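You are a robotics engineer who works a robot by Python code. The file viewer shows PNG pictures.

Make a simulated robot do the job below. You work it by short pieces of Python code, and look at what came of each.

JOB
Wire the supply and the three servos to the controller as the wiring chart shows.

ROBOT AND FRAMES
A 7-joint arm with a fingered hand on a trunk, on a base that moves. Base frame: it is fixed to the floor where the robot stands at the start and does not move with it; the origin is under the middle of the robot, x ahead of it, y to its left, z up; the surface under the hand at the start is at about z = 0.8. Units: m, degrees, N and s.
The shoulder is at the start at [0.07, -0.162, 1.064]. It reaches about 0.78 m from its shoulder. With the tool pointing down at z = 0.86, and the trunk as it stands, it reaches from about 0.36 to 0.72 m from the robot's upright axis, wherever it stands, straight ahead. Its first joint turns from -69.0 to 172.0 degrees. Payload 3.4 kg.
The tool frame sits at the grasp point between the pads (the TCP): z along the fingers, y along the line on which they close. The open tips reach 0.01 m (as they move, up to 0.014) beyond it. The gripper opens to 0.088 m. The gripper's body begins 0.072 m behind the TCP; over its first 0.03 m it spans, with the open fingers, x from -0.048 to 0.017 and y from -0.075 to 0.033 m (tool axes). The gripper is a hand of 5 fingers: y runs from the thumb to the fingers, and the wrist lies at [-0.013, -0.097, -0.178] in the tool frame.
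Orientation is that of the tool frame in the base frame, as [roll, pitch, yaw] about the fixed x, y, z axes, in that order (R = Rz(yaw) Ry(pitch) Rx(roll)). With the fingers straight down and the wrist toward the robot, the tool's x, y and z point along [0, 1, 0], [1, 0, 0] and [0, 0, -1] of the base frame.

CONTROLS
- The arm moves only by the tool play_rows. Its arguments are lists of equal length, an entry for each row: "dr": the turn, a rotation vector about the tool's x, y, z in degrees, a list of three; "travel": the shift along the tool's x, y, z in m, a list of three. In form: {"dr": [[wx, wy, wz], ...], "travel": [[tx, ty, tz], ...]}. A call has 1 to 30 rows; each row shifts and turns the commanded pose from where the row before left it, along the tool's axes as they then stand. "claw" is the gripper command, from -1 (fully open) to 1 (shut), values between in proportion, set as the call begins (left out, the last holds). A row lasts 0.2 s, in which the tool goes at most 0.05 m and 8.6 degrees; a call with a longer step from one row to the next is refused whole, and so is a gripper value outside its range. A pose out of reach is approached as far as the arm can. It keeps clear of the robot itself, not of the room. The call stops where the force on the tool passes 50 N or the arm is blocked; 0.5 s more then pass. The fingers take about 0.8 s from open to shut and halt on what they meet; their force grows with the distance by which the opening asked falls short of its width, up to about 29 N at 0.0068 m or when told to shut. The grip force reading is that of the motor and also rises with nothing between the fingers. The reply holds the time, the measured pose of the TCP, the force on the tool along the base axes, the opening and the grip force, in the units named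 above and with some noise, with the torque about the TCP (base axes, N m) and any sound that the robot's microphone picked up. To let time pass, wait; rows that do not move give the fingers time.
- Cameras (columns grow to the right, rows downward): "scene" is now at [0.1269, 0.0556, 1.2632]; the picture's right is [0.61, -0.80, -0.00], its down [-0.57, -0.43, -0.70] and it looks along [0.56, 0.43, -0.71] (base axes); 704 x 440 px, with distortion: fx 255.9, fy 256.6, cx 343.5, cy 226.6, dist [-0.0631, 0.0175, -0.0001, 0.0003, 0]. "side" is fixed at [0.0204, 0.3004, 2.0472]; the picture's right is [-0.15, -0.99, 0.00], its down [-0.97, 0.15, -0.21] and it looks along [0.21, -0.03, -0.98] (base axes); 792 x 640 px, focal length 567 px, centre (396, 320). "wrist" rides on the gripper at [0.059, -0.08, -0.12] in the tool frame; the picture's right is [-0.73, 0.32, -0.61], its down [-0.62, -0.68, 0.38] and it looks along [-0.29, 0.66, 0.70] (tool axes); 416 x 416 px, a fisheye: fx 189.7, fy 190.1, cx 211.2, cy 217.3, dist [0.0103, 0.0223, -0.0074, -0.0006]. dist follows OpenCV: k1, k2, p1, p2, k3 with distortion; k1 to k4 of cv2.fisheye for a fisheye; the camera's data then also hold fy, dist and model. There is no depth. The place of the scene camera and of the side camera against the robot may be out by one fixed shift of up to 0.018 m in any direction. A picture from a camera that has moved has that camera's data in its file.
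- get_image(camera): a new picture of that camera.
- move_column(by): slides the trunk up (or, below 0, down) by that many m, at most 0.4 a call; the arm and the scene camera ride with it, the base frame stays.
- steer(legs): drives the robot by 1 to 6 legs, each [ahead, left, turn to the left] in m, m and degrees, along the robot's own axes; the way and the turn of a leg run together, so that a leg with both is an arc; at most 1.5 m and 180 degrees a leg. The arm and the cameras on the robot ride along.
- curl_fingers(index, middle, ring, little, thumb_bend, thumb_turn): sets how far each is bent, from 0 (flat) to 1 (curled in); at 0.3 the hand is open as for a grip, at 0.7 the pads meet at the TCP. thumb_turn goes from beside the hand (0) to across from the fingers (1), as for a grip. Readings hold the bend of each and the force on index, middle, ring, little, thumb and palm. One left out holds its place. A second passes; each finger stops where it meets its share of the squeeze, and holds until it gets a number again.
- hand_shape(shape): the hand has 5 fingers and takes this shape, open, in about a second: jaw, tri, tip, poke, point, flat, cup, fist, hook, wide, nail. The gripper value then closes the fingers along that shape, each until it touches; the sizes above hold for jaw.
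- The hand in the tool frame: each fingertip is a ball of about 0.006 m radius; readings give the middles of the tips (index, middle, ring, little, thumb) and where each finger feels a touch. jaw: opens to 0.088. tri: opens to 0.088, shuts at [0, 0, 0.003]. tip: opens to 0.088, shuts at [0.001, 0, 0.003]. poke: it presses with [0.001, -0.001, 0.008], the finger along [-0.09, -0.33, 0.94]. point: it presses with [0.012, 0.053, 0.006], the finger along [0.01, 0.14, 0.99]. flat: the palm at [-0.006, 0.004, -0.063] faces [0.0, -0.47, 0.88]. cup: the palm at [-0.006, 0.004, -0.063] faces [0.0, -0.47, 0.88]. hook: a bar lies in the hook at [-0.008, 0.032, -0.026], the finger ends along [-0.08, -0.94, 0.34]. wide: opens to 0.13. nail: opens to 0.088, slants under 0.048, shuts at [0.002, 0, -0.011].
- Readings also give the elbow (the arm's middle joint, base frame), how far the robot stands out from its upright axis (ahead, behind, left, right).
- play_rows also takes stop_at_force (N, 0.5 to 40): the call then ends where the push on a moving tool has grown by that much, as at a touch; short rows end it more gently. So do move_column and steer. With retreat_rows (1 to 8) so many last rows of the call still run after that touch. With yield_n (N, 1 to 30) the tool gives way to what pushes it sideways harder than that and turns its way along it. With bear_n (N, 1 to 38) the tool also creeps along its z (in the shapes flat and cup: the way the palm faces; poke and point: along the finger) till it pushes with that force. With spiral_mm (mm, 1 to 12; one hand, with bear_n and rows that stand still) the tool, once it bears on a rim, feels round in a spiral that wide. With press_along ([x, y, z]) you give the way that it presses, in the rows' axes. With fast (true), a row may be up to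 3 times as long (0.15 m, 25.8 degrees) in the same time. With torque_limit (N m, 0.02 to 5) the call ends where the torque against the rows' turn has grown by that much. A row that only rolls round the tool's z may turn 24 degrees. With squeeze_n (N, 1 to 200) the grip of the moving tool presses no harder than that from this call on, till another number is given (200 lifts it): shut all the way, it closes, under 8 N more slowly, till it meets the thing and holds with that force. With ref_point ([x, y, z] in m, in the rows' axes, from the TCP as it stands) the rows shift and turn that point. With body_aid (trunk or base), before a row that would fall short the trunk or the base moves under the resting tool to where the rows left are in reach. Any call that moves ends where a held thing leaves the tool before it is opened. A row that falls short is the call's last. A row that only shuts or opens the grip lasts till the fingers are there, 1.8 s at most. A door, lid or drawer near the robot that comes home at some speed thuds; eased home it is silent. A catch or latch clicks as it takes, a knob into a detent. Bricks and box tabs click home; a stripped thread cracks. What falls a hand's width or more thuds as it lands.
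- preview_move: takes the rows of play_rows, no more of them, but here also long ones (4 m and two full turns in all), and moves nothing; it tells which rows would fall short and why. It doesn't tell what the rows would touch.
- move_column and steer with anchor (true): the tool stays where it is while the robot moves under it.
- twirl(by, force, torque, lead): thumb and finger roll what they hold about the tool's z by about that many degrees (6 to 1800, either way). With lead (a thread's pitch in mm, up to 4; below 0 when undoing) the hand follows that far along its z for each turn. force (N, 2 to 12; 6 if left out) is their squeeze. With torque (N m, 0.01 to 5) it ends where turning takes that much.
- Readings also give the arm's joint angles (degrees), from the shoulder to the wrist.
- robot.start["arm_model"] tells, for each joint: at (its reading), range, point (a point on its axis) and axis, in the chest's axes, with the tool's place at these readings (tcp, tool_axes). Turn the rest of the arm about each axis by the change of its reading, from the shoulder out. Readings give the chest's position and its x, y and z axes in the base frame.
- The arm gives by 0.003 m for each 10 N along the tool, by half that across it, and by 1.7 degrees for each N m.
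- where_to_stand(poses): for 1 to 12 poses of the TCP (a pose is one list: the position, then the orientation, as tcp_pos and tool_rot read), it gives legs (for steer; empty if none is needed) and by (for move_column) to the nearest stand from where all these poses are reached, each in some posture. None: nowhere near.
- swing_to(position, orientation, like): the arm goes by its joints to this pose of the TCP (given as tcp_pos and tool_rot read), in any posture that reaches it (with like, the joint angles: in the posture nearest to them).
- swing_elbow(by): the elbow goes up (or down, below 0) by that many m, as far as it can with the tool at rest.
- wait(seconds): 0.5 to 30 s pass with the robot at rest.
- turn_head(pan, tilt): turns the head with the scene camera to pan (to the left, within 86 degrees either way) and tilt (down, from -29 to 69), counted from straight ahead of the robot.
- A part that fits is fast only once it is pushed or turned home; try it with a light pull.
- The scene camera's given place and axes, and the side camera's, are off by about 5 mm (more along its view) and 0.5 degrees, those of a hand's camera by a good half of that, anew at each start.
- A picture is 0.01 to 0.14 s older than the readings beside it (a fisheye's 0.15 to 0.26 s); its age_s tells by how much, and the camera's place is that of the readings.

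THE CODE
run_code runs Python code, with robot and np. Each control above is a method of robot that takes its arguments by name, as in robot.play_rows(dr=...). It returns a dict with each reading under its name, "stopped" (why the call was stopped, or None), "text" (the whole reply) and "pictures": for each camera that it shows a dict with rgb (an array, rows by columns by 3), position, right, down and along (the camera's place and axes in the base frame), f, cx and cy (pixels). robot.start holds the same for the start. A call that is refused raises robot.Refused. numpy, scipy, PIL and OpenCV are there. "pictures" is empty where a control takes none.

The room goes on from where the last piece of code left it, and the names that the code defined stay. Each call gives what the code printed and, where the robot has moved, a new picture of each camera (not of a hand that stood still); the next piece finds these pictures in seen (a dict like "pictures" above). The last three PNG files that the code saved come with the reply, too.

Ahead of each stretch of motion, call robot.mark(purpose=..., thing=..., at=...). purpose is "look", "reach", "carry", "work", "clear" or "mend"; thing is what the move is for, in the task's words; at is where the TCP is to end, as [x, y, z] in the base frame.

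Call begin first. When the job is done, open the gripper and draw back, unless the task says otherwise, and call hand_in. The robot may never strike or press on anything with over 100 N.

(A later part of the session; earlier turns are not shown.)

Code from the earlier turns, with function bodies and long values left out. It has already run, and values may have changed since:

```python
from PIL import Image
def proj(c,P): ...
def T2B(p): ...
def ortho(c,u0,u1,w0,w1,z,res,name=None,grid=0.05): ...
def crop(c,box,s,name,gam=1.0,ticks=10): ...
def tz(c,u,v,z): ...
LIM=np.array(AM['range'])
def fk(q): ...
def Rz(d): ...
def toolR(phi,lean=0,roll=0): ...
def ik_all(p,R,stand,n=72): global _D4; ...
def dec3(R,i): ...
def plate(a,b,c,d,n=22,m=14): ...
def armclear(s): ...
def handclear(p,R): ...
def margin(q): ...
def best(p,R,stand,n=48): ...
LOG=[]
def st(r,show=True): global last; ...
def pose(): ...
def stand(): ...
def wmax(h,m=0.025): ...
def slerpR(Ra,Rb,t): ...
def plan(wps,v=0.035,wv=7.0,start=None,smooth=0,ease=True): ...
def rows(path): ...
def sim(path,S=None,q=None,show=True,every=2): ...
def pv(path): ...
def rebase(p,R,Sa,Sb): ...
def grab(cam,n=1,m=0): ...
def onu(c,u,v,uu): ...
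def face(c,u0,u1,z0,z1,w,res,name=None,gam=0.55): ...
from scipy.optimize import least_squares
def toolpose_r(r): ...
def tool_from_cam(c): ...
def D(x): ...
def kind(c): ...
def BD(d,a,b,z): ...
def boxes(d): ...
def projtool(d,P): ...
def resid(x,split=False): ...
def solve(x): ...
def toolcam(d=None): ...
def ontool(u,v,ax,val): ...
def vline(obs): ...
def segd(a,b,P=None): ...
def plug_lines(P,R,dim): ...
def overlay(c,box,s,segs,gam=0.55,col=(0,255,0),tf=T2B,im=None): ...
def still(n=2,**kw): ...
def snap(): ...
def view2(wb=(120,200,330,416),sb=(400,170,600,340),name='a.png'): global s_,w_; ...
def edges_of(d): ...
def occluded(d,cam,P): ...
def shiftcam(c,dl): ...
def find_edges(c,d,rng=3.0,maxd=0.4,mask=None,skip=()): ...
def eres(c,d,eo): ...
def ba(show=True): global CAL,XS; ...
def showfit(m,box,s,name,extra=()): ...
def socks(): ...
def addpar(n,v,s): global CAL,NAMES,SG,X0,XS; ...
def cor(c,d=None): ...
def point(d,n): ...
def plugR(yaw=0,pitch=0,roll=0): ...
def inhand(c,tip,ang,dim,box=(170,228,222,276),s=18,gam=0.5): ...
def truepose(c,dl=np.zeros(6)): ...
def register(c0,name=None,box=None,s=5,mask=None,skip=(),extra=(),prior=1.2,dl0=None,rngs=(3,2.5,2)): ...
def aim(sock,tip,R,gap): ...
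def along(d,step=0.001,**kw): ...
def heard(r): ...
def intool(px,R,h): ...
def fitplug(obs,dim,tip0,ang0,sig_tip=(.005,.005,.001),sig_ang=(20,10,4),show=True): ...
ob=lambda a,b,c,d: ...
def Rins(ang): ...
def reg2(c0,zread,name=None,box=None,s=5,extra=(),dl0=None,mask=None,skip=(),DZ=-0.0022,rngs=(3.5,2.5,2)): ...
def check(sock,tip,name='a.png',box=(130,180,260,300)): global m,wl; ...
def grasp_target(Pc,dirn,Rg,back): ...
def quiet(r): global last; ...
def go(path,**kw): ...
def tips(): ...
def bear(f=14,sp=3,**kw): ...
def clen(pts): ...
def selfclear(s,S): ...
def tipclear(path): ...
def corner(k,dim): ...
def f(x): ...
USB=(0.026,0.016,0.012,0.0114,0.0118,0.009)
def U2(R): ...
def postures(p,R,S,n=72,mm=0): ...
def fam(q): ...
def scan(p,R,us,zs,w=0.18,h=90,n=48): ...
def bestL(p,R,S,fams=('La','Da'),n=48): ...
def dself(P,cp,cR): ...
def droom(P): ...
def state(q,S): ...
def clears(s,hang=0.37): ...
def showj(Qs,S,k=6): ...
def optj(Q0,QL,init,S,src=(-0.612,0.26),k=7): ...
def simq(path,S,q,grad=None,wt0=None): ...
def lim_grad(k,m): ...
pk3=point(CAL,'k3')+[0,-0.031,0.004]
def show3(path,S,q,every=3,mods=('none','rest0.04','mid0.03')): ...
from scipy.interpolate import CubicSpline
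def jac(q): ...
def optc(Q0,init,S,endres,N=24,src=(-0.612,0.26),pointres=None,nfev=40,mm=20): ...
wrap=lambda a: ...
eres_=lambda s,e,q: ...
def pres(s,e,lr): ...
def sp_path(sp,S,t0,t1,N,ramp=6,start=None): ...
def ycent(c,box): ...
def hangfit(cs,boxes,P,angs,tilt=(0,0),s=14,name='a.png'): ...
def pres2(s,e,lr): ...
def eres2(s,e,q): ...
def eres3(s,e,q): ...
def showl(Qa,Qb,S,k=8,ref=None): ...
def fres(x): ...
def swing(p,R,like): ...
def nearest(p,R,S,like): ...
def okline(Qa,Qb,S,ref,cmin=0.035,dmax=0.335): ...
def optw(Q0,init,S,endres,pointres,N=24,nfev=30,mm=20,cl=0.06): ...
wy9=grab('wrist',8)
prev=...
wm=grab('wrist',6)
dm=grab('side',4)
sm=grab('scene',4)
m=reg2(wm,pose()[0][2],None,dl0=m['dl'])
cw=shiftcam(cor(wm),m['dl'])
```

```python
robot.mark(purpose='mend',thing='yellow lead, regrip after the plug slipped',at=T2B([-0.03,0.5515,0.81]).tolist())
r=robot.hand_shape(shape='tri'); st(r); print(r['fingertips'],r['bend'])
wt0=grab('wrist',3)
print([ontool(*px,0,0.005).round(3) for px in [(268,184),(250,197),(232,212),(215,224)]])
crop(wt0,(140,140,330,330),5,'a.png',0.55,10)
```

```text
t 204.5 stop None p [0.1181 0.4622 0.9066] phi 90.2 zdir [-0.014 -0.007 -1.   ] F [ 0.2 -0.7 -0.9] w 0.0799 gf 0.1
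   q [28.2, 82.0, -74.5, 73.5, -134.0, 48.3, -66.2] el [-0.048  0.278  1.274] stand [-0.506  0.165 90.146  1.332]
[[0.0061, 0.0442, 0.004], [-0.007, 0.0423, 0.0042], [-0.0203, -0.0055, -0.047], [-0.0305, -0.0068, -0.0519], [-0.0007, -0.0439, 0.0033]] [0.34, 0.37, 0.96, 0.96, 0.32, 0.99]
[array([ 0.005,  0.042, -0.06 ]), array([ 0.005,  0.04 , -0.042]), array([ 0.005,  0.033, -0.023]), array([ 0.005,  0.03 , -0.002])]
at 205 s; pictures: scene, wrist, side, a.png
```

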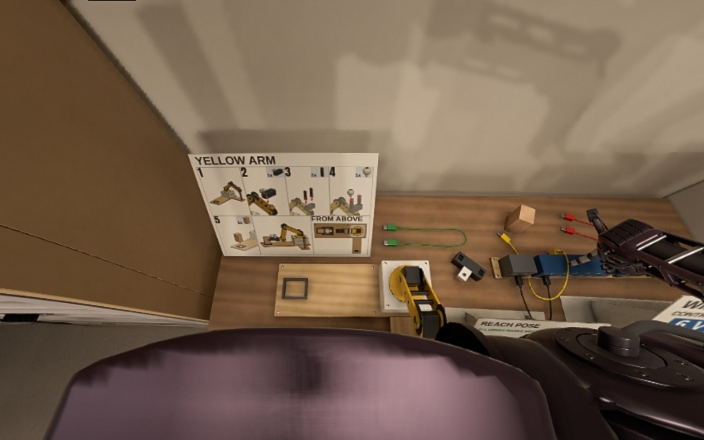

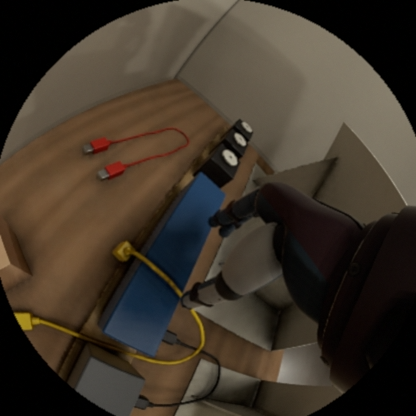

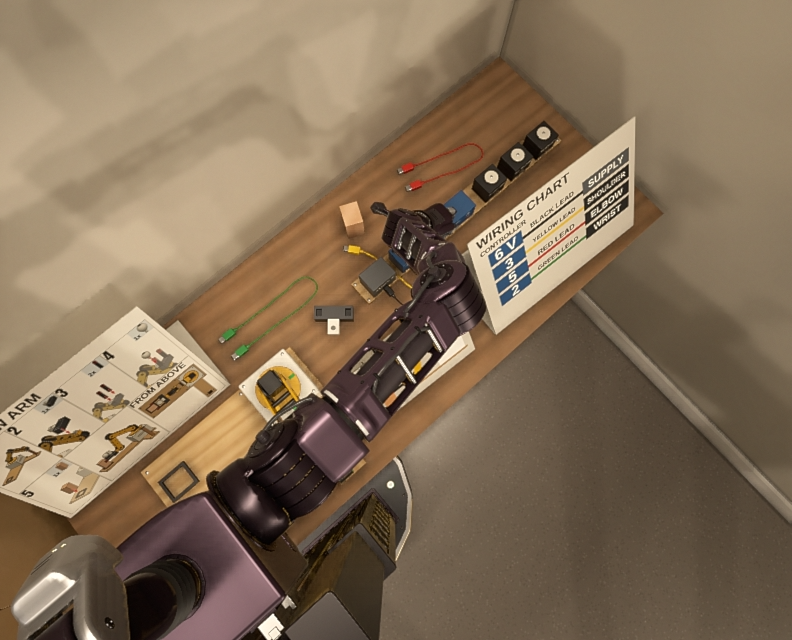

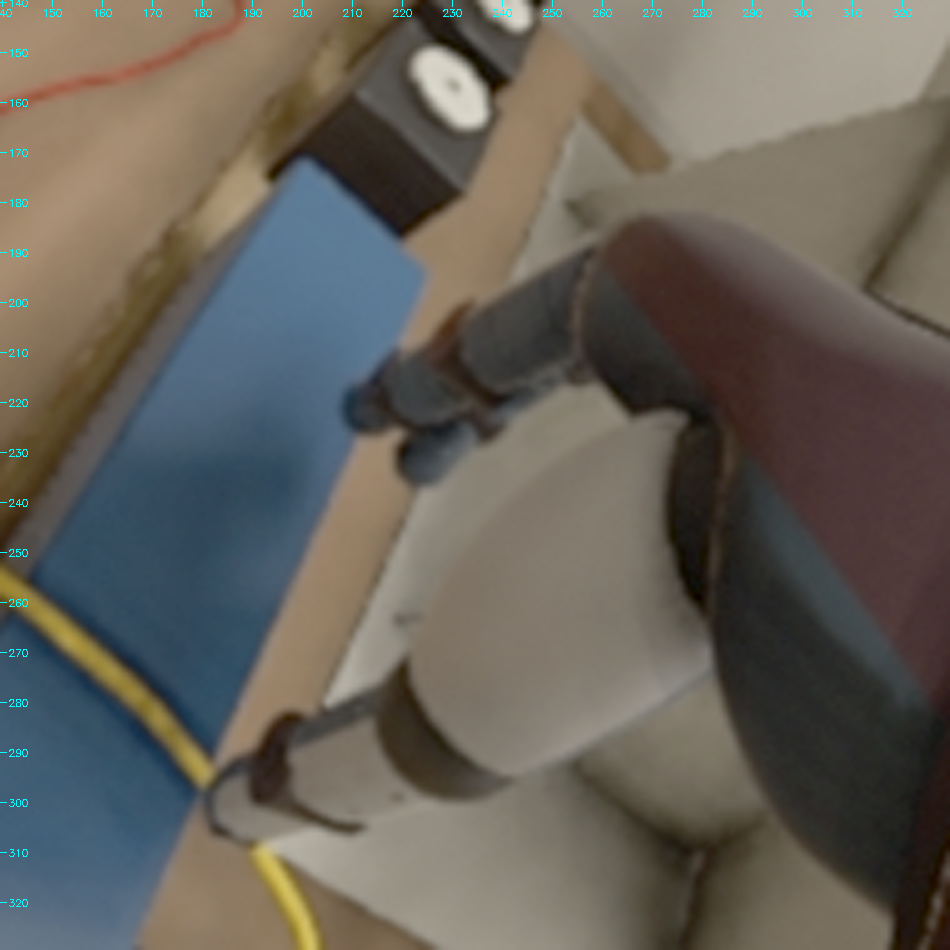

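```python
off3=np.array([-0.004,0.002,-0.0025])   # true = reading + off3 at this stand
tgt=np.array([-0.032,0.550,0.88])-off3*[1,1,0]
pth=plan([((0.04,0.50,0.925),toolR(112)),(tgt+[0,0,0.025],toolR(130)),(tgt,toolR(132))],v=0.03,wv=7,smooth=6)
e=show3(pth+[(tgt-[0,0,0.07],toolR(132))],stand(),last['joint angles'],every=0); print([x.round() for x in e])
r=go(pth,claw=-0.25); st(r); print(r['fingertips'])
wb1=grab('wrist',6); wb1['st']=3
m=reg2(wb1,pose()[0][2],'a.png',(60,130,300,416),4,extra=socks(),dl0=m['dl'])
crop(wb1,(120,190,240,310),8,'b.png',0.6,10)
```

```text
none min room 0.062 self 0.198 lead 0.102 0.107 at [8 8 0 5] margin 0 at 8 err 0.016 end [   5.   60.  -42.   73. -164.   40.  -90.] [-0.09  0.27  1.17]
rest0.04 min room 0.061 self 0.198 lead 0.102 0.107 at [8 8 0 5] margin 0 at 8 err 0.017 end [   5.   60.  -42.   73. -164.   40.  -90.] [-0.09  0.27  1.17]
mid0.03 min room 0.061 self 0.198 lead 0.102 0.107 at [8 8 0 5] margin 0 at 8 err 0.017 end [   5.   60.  -42.   73. -164.   40.  -90.] [-0.09  0.27  1.17]
[array([   5.,   60.,  -42.,   73., -164.,   40.,  -90.]), array([   5.,   60.,  -42.,   73., -164.,   40.,  -90.]), array([   5.,   60.,  -42.,   73., -164.,   40.,  -90.])]
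t 206.7 stop  p [-0.029   0.5466  0.8792] phi 132.0 zdir [ 0.003 -0.009 -1.   ] F [ 0.2 -0.1  0.4] w 0.0537 gf 0.1
   q [28.2, 75.7, -73.9, 91.2, -160.8, 45.6, -74.0] el [-0.058  0.293  1.244] stand [-0.507  0.165 90.146  1.332]
t 206.7 stop None p [-0.029   0.5466  0.8792] phi 132.0 zdir [ 0.003 -0.009 -1.   ] F [ 0.2 -0.1  0.4] w 0.0537 gf 0.1
   q [28.2, 75.7, -73.9, 91.2, -160.8, 45.6, -74.0] el [-0.058  0.293  1.244] stand [-0.507  0.165 90.146  1.332]
[[0.0068, 0.0335, 0.0038], [-0.0078, 0.0326, 0.0036], [-0.0207, -0.0053, -0.0463], [-0.0305, -0.0068, -0.0519], [-0.0009, -0.0337, 0.0019]]
reg [-2.95 -0.16 -2.62 -0.02  0.06 -0.2 ] n 109 mad 0.31
at 207 s; pictures: scene, wrist, side, a.png, b.png
```

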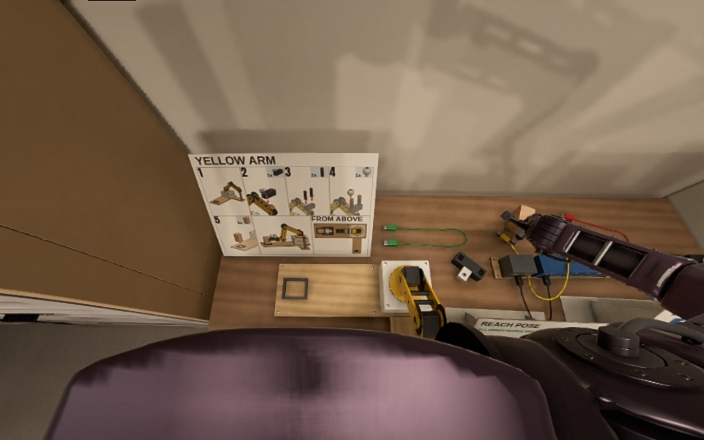

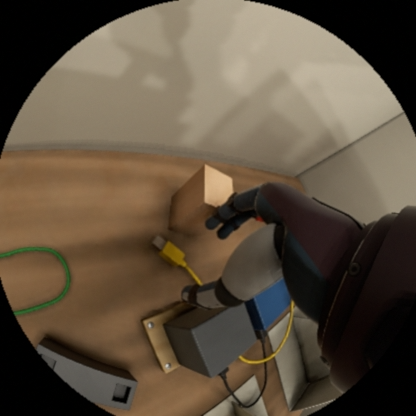

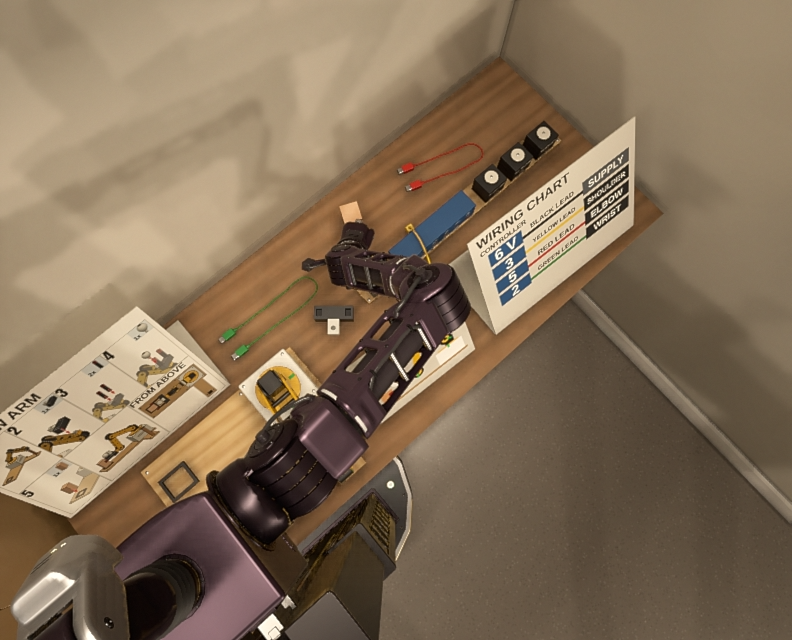

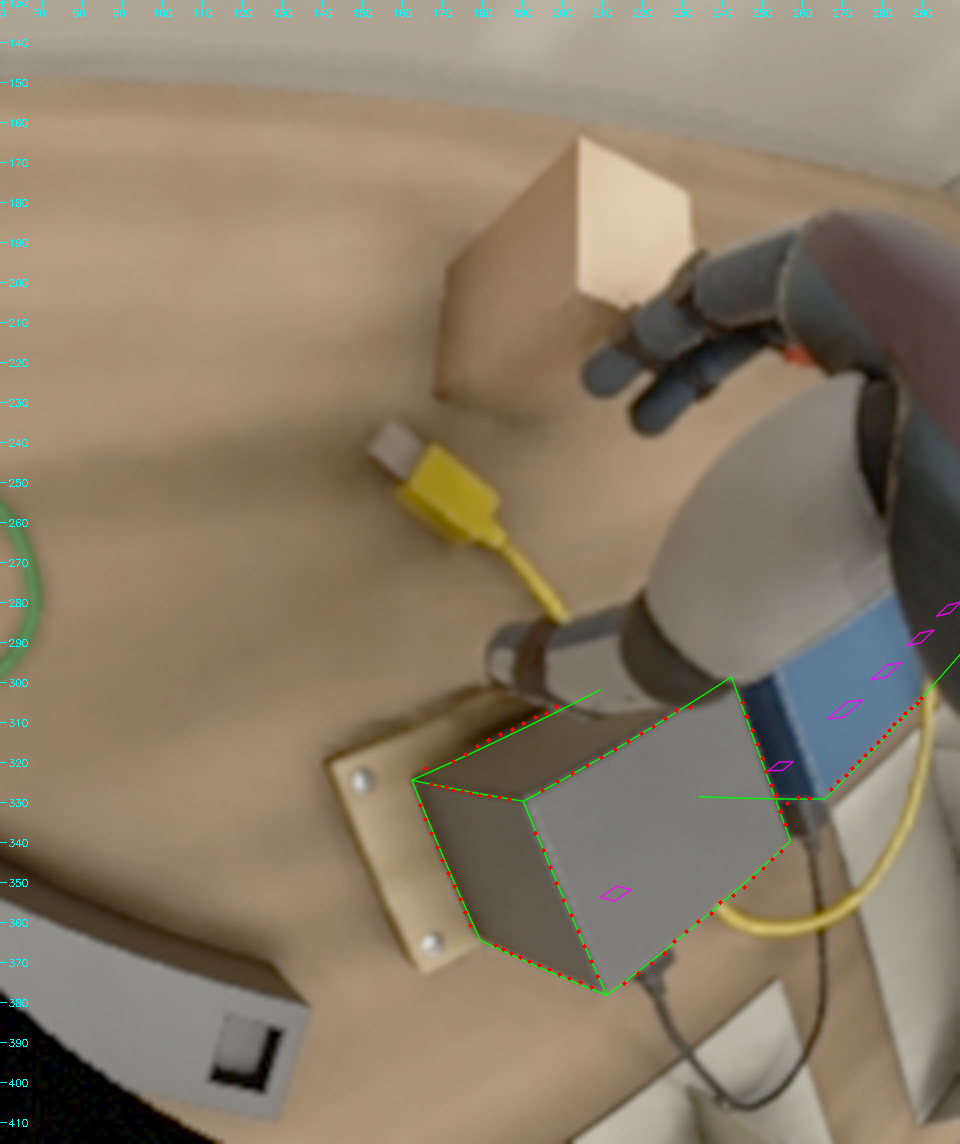

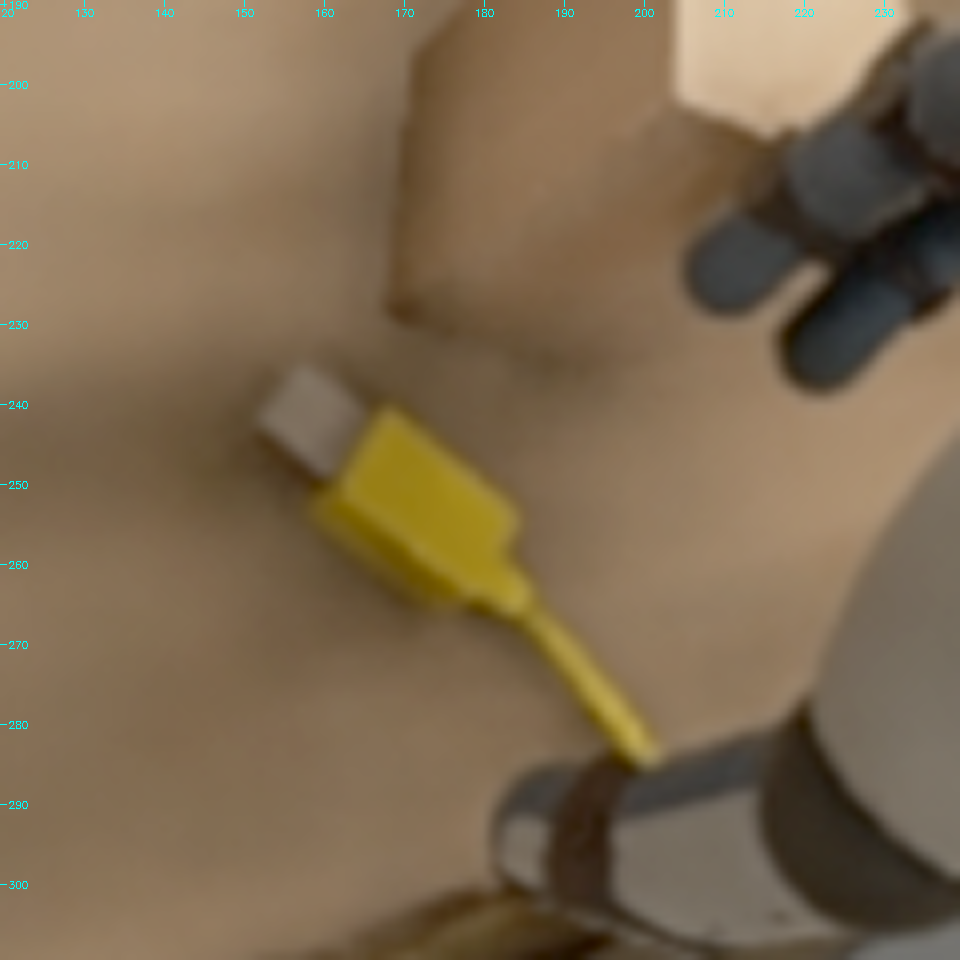

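```python
def fitlying(c,obs,x0,dim=USB,zt=0.8014-0.0015):
    def f(x): return np.ravel([proj(c,T2B(np.array([x[0],x[1],zt+dim[2]/2])+Rz(x[2])@corner(k,dim))[None])[0]-px for k,px in obs])
    s=least_squares(f,x0,x_scale=[.001,.001,1]); print('plug',s.x.round(4),'res',s.fun.round(1)); return s.x
def showlying(c,x,box,s=14,name='a.png',dim=USB,zt=0.8014-0.0015,extra=()):
    Image.fromarray(overlay(c,np.array(box),s,plug_lines(np.array([x[0],x[1],zt+dim[2]/2]),Rz(x[2]),dim)+list(extra))).save(name)
cw=shiftcam(cor(wb1),m['dl']); pt,Rt=truepose(wb1,m['dl']); print(pt,pose()[0])
xB=fitlying(cw,[(('t',1,1,1),(151.3,241.3)),(('t',1,-1,1),(157.7,233.8)),(('b',1,-1,1),(167.8,239.3)),(('b',1,1,1),(161.5,250.3)),(('b',1,1,-1),(157.5,253.5)),(('b',-1,-1,1),(185.3,254.0)),(('b',-1,1,1),(178.7,265.3)),(('b',-1,1,-1),(174,267))],[-0.0195,0.565,132])
print('block',tz(cw,167.8,229,0.8),tz(cw,203.8,202,0.875),tz(cw,204.5,163,0.875),tz(cw,231.5,177,0.875))
showlying(cw,xB,(140,220,205,285))
for ph in (132,125):
    print(ph)
    for s in ik_all(np.array([-0.03,0.55,0.81]),toolR(ph),stand(),48):
        if margin(s['q'])>-4 and s['q'][5]>0 and s['q'][2]<20: print('  ',s['q'].round(),s['el'].round(2))
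p,R=pose(); pv(plan([(p*[1,1,0]+[0,0,0.808],R)],v=0.008))
```

```text
[-0.0307  0.5477  0.8773] [-0.029   0.5466  0.8792]
plug [ -0.0212   0.5648 128.7049] res [ 1.7  1.1  0.9  1.  -0.1  0.3 -0.9 -0.1 -1.1 -0.8 -0.5 -0.2 -0.1 -0.7 -0.3 -0.5]
block [-0.0119  0.5954  0.8   ] [-0.0116  0.5953  0.875 ] [0.0089 0.6417 0.875 ] [0.0457 0.6262 0.875 ]
132
125
   [  65.   57. -139.   74. -164.   36.  -32.] [-0.1   0.39  1.23]
   [  59.   60. -128.   74. -163.   38.  -39.] [-0.09  0.38  1.23]
   [  52.   62. -115.   74. -163.   39.  -47.] [-0.09  0.36  1.22]
   [  43.   63. -102.   74. -163.   41.  -54.] [-0.08  0.34  1.21]
   [  34.   64.  -87.   74. -164.   42.  -61.] [-0.08  0.33  1.2 ]
would fall short: row 8 (row 8: joint 5 at its end (1 is at the shoulder); short by 0.008 m and 0.0 degrees; another posture of the arm reaches the last pose; with body_aid the robot looks for a place from which the rows are in reach)
fingertips at the last pose, as now bent (base frame): [[0.482, 0.314, 0.804], [0.478, 0.3, 0.805], [0.437, 0.298, 0.855], [0.433, 0.289, 0.861], [0.415, 0.325, 0.806]]
at 207 s; pictures: scene, wrist, side, a.png
```

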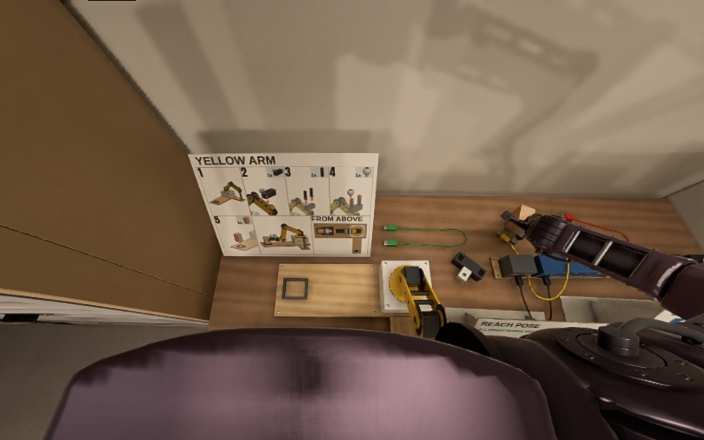

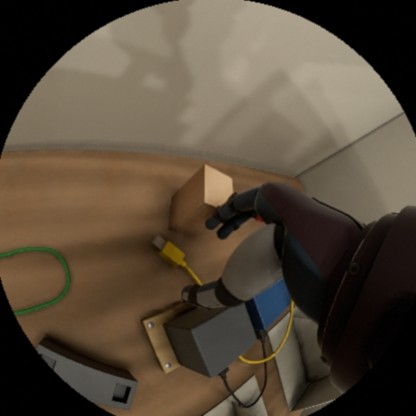

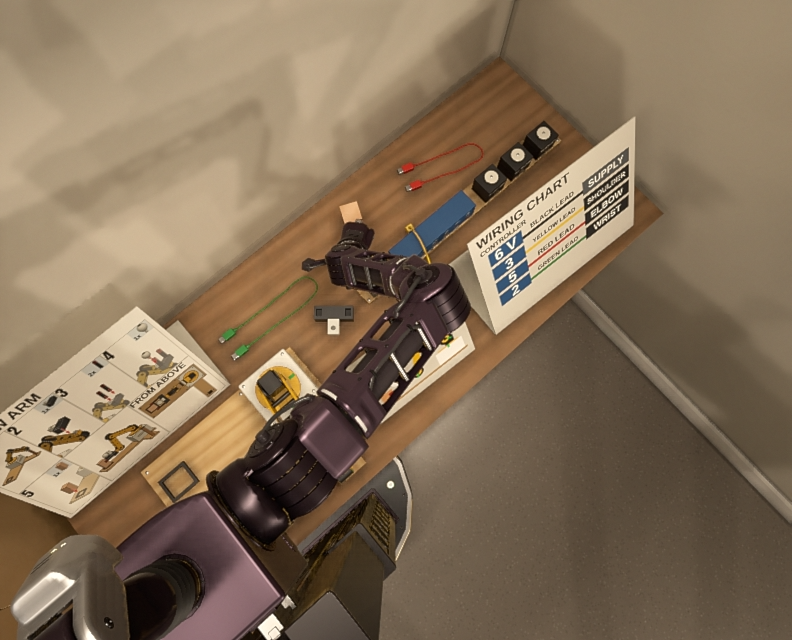

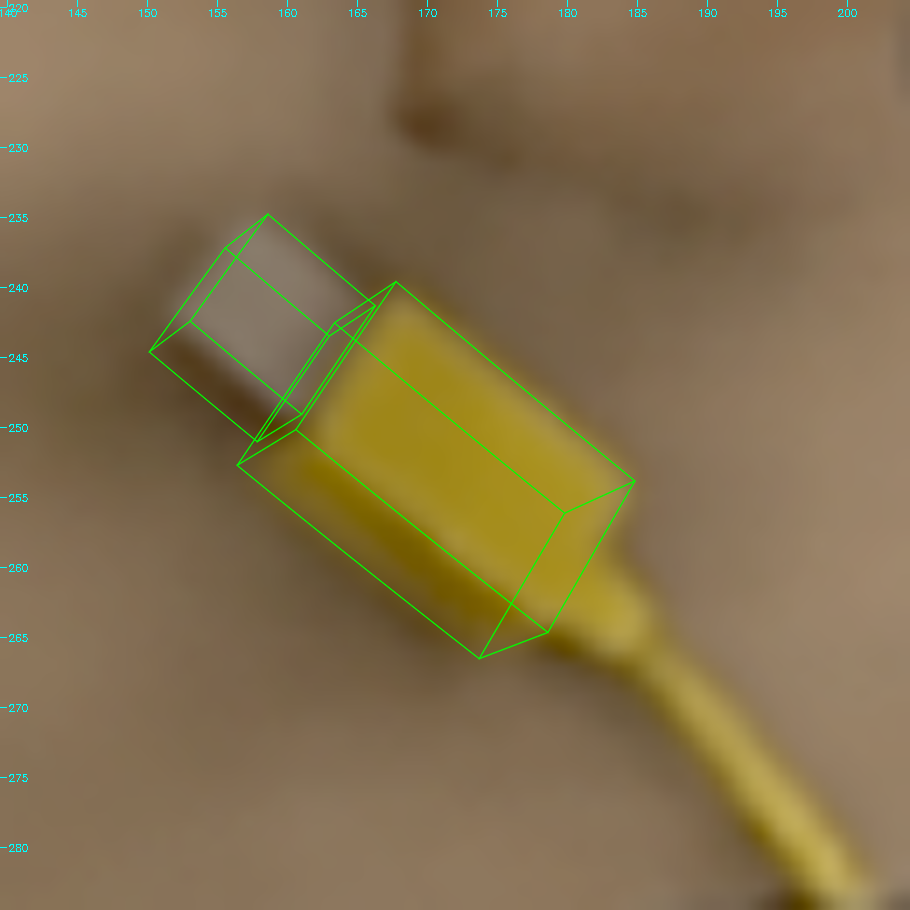

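```python
p,R=pose(); Rg=toolR(119); G=np.array([-0.0207,0.5648,0])-0.003*Rz(129)[:,0]
g=G-0.014*Rg[:,1]+0.0005*Rg[:,0]+(p-pt); g[2]=0.809
pth=plan([(g+[0,0,0.062],Rg),(g+[0,0,0.02],Rg)],v=0.012,wv=6,ease=False); pth2=plan([(g,Rg)],v=0.005,start=pth[-1],ease=False)
pv(pth+pth2[1:])
r=go(pth+pth2[1:],stop_at_force=2); st(r); print(g,r['fingertips'],r.get('touch'))
wb2=grab('wrist',6); wb2['st']=3
crop(wb2,(150,170,280,310),7,'b.png',0.55,10)
```

```text
every row is in reach
fingertips at the last pose, as now bent (base frame): [[0.487, 0.311, 0.806], [0.48, 0.298, 0.807], [0.44, 0.305, 0.856], [0.434, 0.297, 0.861], [0.425, 0.337, 0.808]]
t 210.2 stop  p [-0.029   0.5567  0.8099] phi 119.3 zdir [-0.003  0.002 -1.   ] F [-0.3 -1.   1.9] w 0.0539 gf 0.1
   q [26.7, 61.6, -72.9, 73.1, -161.3, 47.6, -66.3] el [-0.088  0.321  1.179] stand [-0.507  0.167 90.146  1.333]
t 210.2 stop None p [-0.029   0.5567  0.8099] phi 119.3 zdir [-0.003  0.002 -1.   ] F [-0.3 -1.   1.9] w 0.0539 gf 0.1
   q [26.7, 61.6, -72.9, 73.1, -161.3, 47.6, -66.3] el [-0.088  0.321  1.179] stand [-0.507  0.167 90.146  1.333]
[-0.0297  0.555   0.809 ] [[0.0068, 0.0335, 0.0038], [-0.0078, 0.0326, 0.0036], [-0.0207, -0.0053, -0.0463], [-0.0305, -0.0068, -0.0519], [-0.0009, -0.0337, 0.0019]] [None, [-0.0095, 0.033, 0.0103], None, None, None]
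at 210 s; pictures: scene, wrist, side, b.png
```

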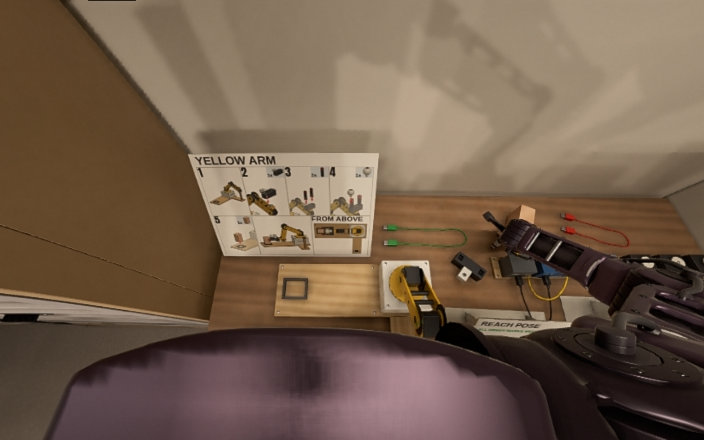

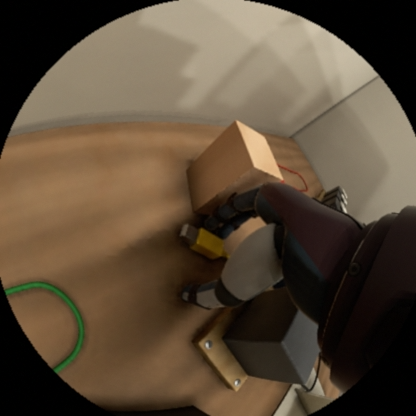

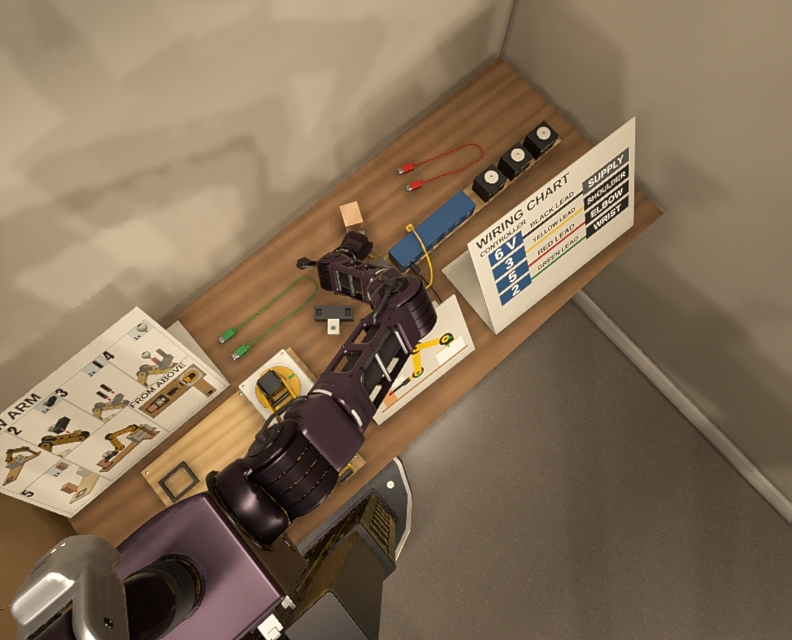

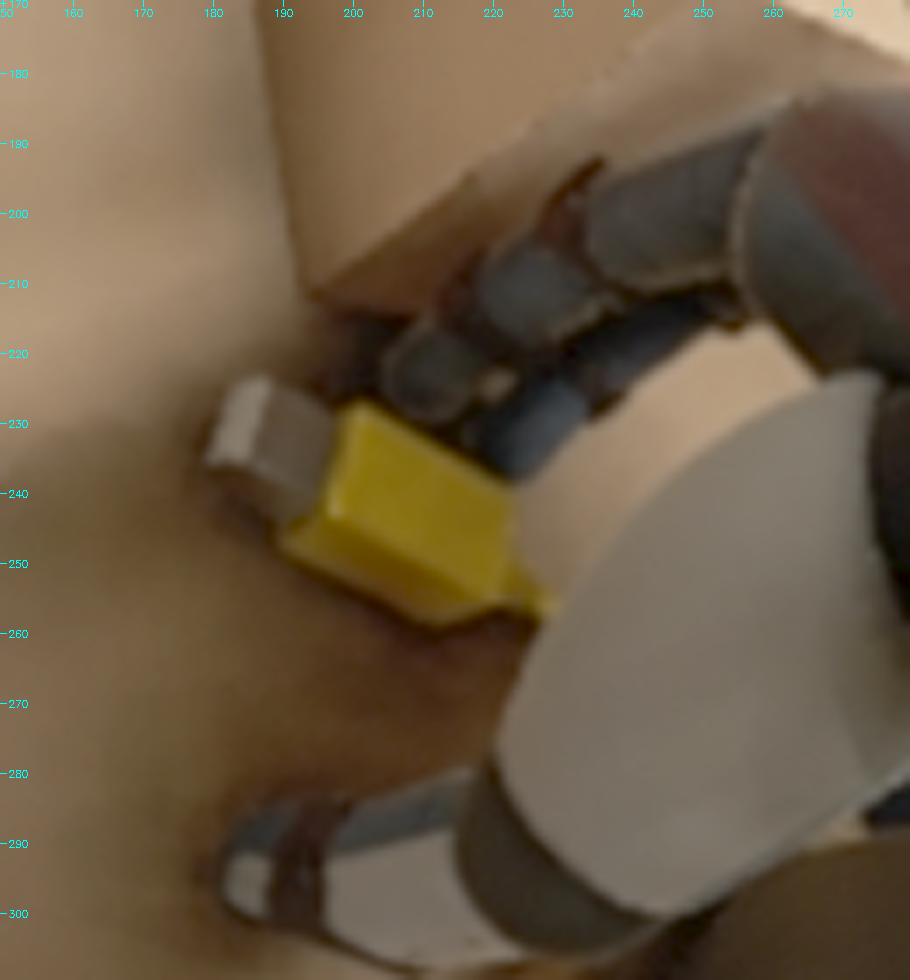

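```python
obs2=[(('t',1,1,1),(184.3,236.0)),(('t',1,-1,1),(187.8,222.7)),(('t',1,1,-1),(178.5,236.5)),(('b',1,-1,1),(201.0,226.3)),(('b',1,1,1),(197.0,242.8)),(('b',1,1,-1),(188.3,247.3)),(('b',-1,1,1),(219.5,255.0)),(('b',-1,1,-1),(211.3,259.5)),(('b',-1,-1,1),(224,239.5))]
tip,ang=fitplug([(corner(k,USB),px) for k,px in obs2],USB,(0.027,0.01,0.0035),(-10,0,0),sig_ang=(20,2,2))
print('centre',tip-plugR(*ang)[:,0]*0.0244)
Image.fromarray(inhand(wb2,tip,ang,USB,box=(170,210,235,270),s=14)).save('b.png')
```

```text
tip [0.026 0.008 0.004] ang [-11.4   2.4  -1.3] +- [0.3 0.6 0.8 0.7 0.8 1.2] res [ 0.1 -1.2  0.3 -0.3  0.   1.5 -0.3 -0.  -0.5  0.3 -0.1 -0.6  1.   0.9  0.3 -0.8 -0.7  0.3]
centre [0.0021 0.0129 0.005 ]
at 210 s; pictures: b.png
```

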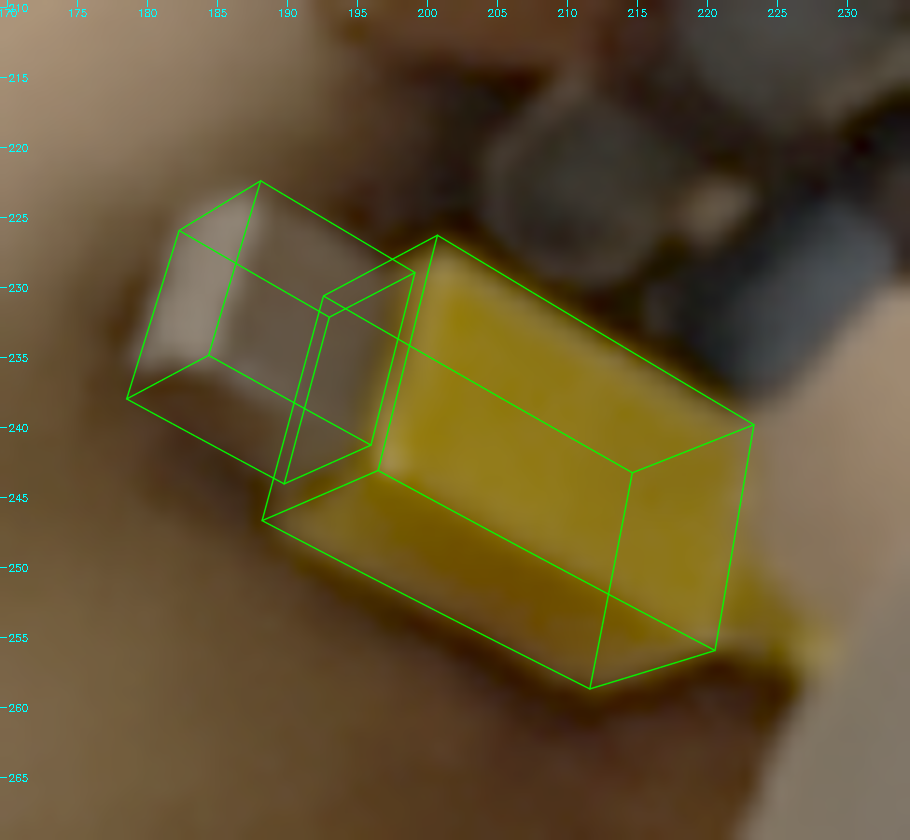

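```python
r=robot.play_rows(dr=[[0,0,0]],travel=[[-0.0013,0,-0.0004]]); st(r,False)
r=still(1,claw=1,squeeze_n=12); print(r['fingertips'],r.get('touch'),r['finger forces']); zg=pose()[0][2]
wb3=grab('wrist',6); wb3['st']=3
crop(wb3,(165,222,235,287),14,'b.png',0.5,5)
```

```text
t 213.7 stop None p [-0.0288  0.5557  0.8106] phi 119.3 zdir [-0.005  0.001 -1.   ] F [0.5 0.  0.6] w 0.0115 gf 11.6
   q [26.5, 61.8, -72.9, 73.3, -161.3, 47.5, -66.3] el [-0.091  0.321  1.186] stand [-0.507  0.167 90.146  1.332]
[[0.0073, 0.0089, 0.0031], [-0.0077, 0.0099, 0.004], [-0.0212, -0.0058, -0.0502], [-0.0295, -0.007, -0.0549], [0.0, -0.0136, 0.0024]] [[0.0067, 0.0055, 0.0027], [-0.0077, 0.0062, 0.0029], None, None, [0.0, -0.0098, 0.0021]] [6.1, 5.4, 0.0, 0.0, 11.5, 0.0]
at 214 s; pictures: scene, wrist, side, b.png
```

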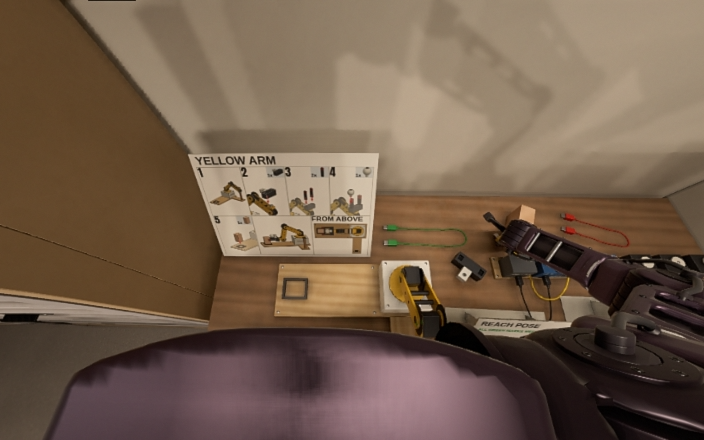

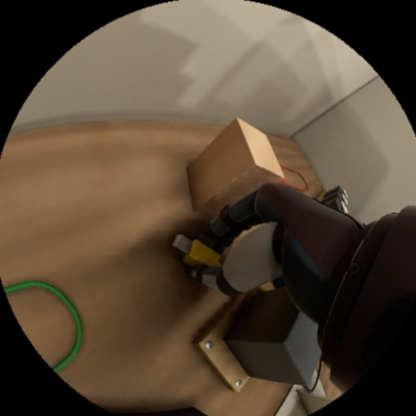

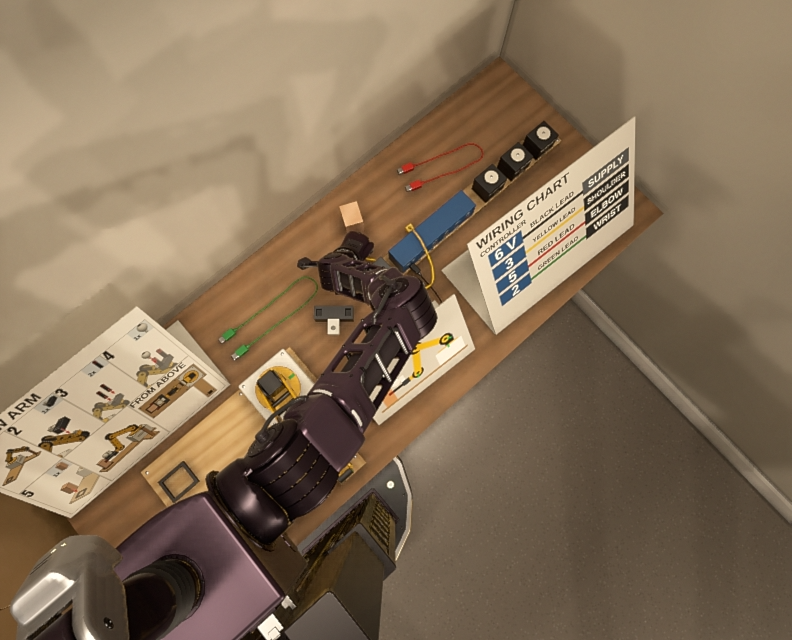

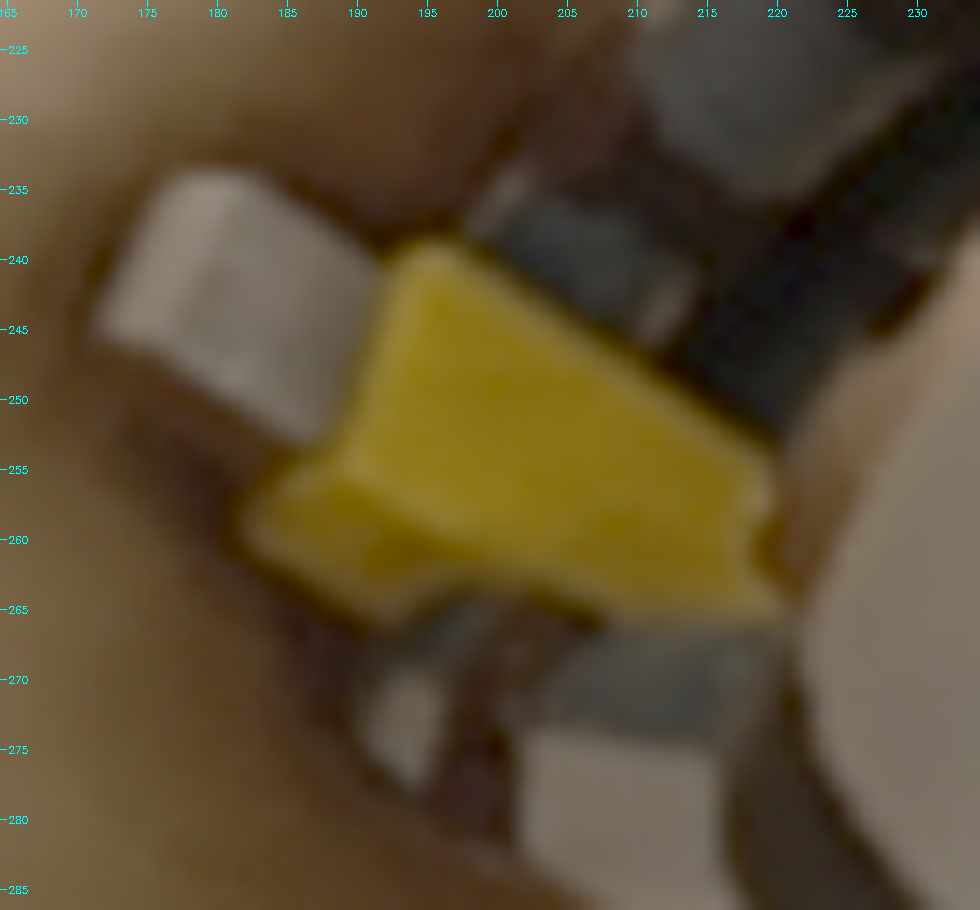

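```python
S=stand(); Qn=np.array(last['joint angles'],float); p,R=pose()
up0=plan([(p+[-0.004,-0.004,0.09],toolR(112))],v=0.025,wv=6,ease=False); Qu=simq(up0,S,Qn)[-1][0]; print(Qu.round())
def pres4(s,e,lr):
    low=np.clip((1.25-e[2])/0.04,0,1)*np.clip((e[2]-1.08)/0.06,0,1); left=np.clip((-0.03-e[0])/0.03,0,1)
    return [(1-left)*low*max(0,np.hypot(e[0]-0.10,e[1]-0.52)-0.05)*12, max(0,1.235-e[2])*15*left*(e[2]>1.05),max(0,0.035-lr)*15*(e[2]>1.21)]
eres4=lambda s,e,q:list((e-[-0.088,0.595,1.24])*40)+[wrap(U2(s['R'])-125)/10]
init=[[30,85,-72,90,-140,50,-35],[35,92,-65,95,-120,55,15],[40,98,-55,105,-100,62,65],[45,98,-50,115,-90,66,95]]
sp4=optw(Qu,init,S,eres4,pres4,mm=14,cl=0.05)
for t in np.linspace(0,1,13):
    q=sp4(t); s=state(q,S); c=clears(s); print(q.round(),'e',c[4].round(3),'wr',s['wr'].round(2),'U2 %3.0f'%U2(s['R']),'room %.3f lead %.3f'%(c[0],c[2]),'x',s['R'][:,0].round(2))
```

```text
[  30.   73.  -70.   93. -153.   63.  -65.]
cost 0.81
[  30.   73.  -70.   93. -153.   63.  -65.] e [-0.02   0.519  0.901] wr [-0.12  0.5   1.08] U2 292 room 0.137 lead 0.191 x [-0.37  0.93 -0.  ]
[  30.   76.  -68.   92. -144.   64.  -59.] e [-0.012  0.5    0.906] wr [-0.1   0.5   1.09] U2 283 room 0.136 lead 0.173 x [-0.15  0.99  0.04]
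[  29.   78.  -67.   91. -136.   64.  -52.] e [-0.008  0.48   0.908] wr [-0.08  0.5   1.1 ] U2 274 room 0.136 lead 0.155 x [0.07 1.   0.06]
[  26.   80.  -67.   91. -132.   63.  -45.] e [-0.005  0.455  0.9  ] wr [-0.07  0.48  1.09] U2 266 room 0.116 lead 0.129 x [0.24 0.97 0.07]
[  22.   81.  -69.   91. -131.   59.  -37.] e [-0.004  0.421  0.883] wr [-0.06  0.45  1.08] U2 260 room 0.081 lead 0.092 x [0.35 0.93 0.07]
[  18.   83.  -71.   92. -129.   56.  -28.] e [-0.004  0.393  0.875] wr [-0.05  0.43  1.07] U2 252 room 0.053 lead 0.062 x [0.49 0.87 0.09]
[  19.   87.  -70.   93. -120.   55.  -18.] e [-0.001  0.396  0.894] wr [-0.04  0.43  1.09] U2 239 room 0.049 lead 0.071 x [0.71 0.69 0.14]
[  25.   93.  -65.   93. -101.   58.   -8.] e [-0.002  0.446  0.959] wr [-0.01  0.45  1.16] U2 223 room 0.078 lead 0.115 x [0.95 0.27 0.14]
[ 33. 100. -58.  93. -75.  63.   2.] e [-0.021  0.512  1.066] wr [0.01 0.47 1.26] U2 208 room 0.125 lead 0.174 x [ 0.98 -0.18 -0.1 ]
[ 41. 105. -53.  93. -53.  67.  11.] e [-0.05   0.554  1.181] wr [0.03 0.46 1.35] U2 196 room 0.181 lead 0.183 x [ 0.8  -0.4  -0.45]
[ 45. 107. -51.  93. -40.  67.  19.] e [-0.07   0.57   1.246] wr [0.03 0.45 1.38] U2 179 room 0.168 lead 0.167 x [ 0.59 -0.47 -0.66]
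[ 46. 107. -51.  94. -33.  65.  27.] e [-0.081  0.583  1.258] wr [0.02 0.46 1.38] U2 153 room 0.159 lead 0.154 x [ 0.4  -0.54 -0.74]
[ 45. 105. -53.  95. -30.  61.  34.] e [-0.088  0.595  1.24 ] wr [0.02 0.46 1.36] U2 125 room 0.150 lead 0.142 x [ 0.24 -0.63 -0.74]
at 214 s; pictures: none, as the robot has not moved
```

```python
def optp(Q0,init,S,way,endres,N=20,nfev=30,mm=15,cl=0.05,wp=25,exitpt=True):
    "way: points that the lead's exit point (or the TCP) is to pass, by arc length"
    way=np.array(way,float); L=np.r_[0,np.cumsum(np.linalg.norm(np.diff(way,axis=0),axis=1))]; tt=np.linspace(0,1,N+1)
    Wp=np.stack([np.interp(tt*L[-1],L,way[:,k]) for k in range(3)],1); ts=np.linspace(0,1,len(init)+1)
    def f(x):
        Q=CubicSpline(ts,np.vstack([Q0,x.reshape(-1,7)]),bc_type='natural')(tt); r=[]
        for a,q,w in zip(Q[:-1],Q[1:],Wp[1:]):
            s=state(q,S); room,slf,lr,la,e=clears(s); mq=(a+q)/2; d=q-a
            nv=np.linalg.svd(jac(mq))[2][-1]; sg=np.exp(-(mq[5]/16)**2)
            r+=list(d/60)+[(1-sg)*abs(nv@d)/8,sg*d[4]/4,sg*d[6]/6]+list(np.maximum(0,mm-np.minimum(q-LIM[:,0],LIM[:,1]-q))/15)
            r+=[max(0,cl-room)*30,max(0,0.05-slf)*30,max(0,-s['R'][2,0]-0.35)*3]+list(((e if exitpt else s['p'])-w)*wp)
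        return np.r_[r,endres(s,e,q)]
    s=least_squares(f,np.ravel(init),x_scale=20,max_nfev=nfev); print('cost %.2f'%s.cost)
    return CubicSpline(ts,np.vstack([Q0,s.x.reshape(-1,7)]),bc_type='natural')
def showsp(sp,S,k=12):
    for t in np.linspace(0,1,k+1):
        q=sp(t); s=state(q,S); c=clears(s); print(q.round(),'e',c[4].round(3),'el',s['el'].round(2),'U2 %3.0f'%U2(s['R']),'room %.3f lead %.3f'%(c[0],c[2]),'x',s['R'][:,0].round(2))
way=[clears(state(Qu,S))[4],(0.03,0.51,1.03),(0.075,0.52,1.14),(0.08,0.53,1.21),(0.05,0.54,1.265),(-0.03,0.56,1.265),(-0.088,0.595,1.24)]
init=[[30,88,-72,100,-130,60,-40],[33,98,-65,105,-110,62,0],[40,104,-55,105,-80,64,40],[45,100,-50,112,-75,64,80]]
sp4=optp(Qu,init,S,way,eres4); showsp(sp4,S)
```

```text
cost 0.48
[  30.   73.  -70.   93. -153.   63.  -65.] e [-0.02   0.519  0.901] el [-0.06  0.3   1.24] U2 292 room 0.137 lead 0.191 x [-0.37  0.93 -0.  ]
[  30.   82.  -66.   96. -142.   59.  -55.] e [-0.001  0.513  0.941] el [-0.05  0.28  1.28] U2 282 room 0.138 lead 0.185 x [-0.11  0.98  0.17]
[  31.   90.  -63.   98. -131.   56.  -46.] e [0.014 0.512 0.986] el [-0.04  0.26  1.32] U2 272 room 0.140 lead 0.174 x [0.17 0.94 0.31]
[  33.   97.  -62.   98. -119.   53.  -37.] e [0.027 0.512 1.03 ] el [-0.04  0.24  1.35] U2 263 room 0.120 lead 0.178 x [0.46 0.79 0.39]
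[  36.  102.  -62.   96. -106.   51.  -28.] e [0.045 0.514 1.069] el [-0.04  0.23  1.37] U2 252 room 0.111 lead 0.165 x [0.74 0.54 0.4 ]
[ 39. 106. -62.  92. -93.  50. -18.] e [0.065 0.518 1.11 ] el [-0.04  0.21  1.39] U2 240 room 0.115 lead 0.163 x [0.93 0.19 0.32]
[ 41. 110. -61.  90. -82.  51.  -5.] e [0.079 0.523 1.155] el [-0.05  0.2   1.4 ] U2 227 room 0.133 lead 0.165 x [ 0.97 -0.19  0.15]
[ 42. 113. -56.  91. -74.  55.  14.] e [0.078 0.527 1.202] el [-0.05  0.18  1.42] U2 210 room 0.166 lead 0.169 x [ 0.86 -0.51 -0.07]
[ 40. 116. -49.  94. -70.  59.  34.] e [0.061 0.533 1.241] el [-0.06  0.18  1.43] U2 189 room 0.198 lead 0.178 x [ 0.66 -0.72 -0.24]
[ 37. 117. -41.  98. -67.  63.  53.] e [0.03  0.542 1.264] el [-0.06  0.18  1.44] U2 168 room 0.205 lead 0.195 x [ 0.46 -0.83 -0.33]
[ 31. 115. -33. 101. -65.  65.  67.] e [-0.008  0.558  1.267] el [-0.06  0.2   1.45] U2 152 room 0.186 lead 0.179 x [ 0.32 -0.88 -0.36]
[ 25. 112. -25. 103. -63.  66.  77.] e [-0.048  0.577  1.256] el [-0.06  0.22  1.44] U2 138 room 0.165 lead 0.160 x [ 0.23 -0.9  -0.37]
[ 18. 108. -17. 105. -61.  66.  85.] e [-0.089  0.592  1.24 ] el [-0.05  0.24  1.42] U2 125 room 0.149 lead 0.145 x [ 0.15 -0.92 -0.37]
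at 214 s; pictures: none, as the robot has not moved
```

```python
robot.mark(purpose='carry',thing='yellow lead, first plug to port 3',at=T2B(pk3).tolist())
pa_=up0+sp_path(sp4,S,0,0.5,14,1,start=up0[-1])[1:]; pv(pa_)
r=go(pa_); st(r); print(r['fingertips'],r['finger forces'])
wb4=grab('wrist',3); wb4['st']=3
crop(wb4,(165,222,235,287),12,'b.png',0.5,5)
```

```text
largest step 1.14 of the limit
every row is in reach
fingertips at the last pose, as now bent (base frame): [[0.496, 0.171, 1.152], [0.49, 0.185, 1.149], [0.448, 0.189, 1.189], [0.442, 0.197, 1.19], [0.503, 0.184, 1.171]]
Traceback (most recent call last):
  File "code140", line 3, in <module>
    r=go(pa_); st(r); print(r['fingertips'],r['finger forces'])
  File "code69", line 7, in go
    r=robot.play_rows(dr=dr[i:i+30],travel=tr[i:i+30],**kw); quiet(r)
Refused: row 6 steps farther than a row can; nothing moved
at 214 s; pictures: scene, wrist, side
```

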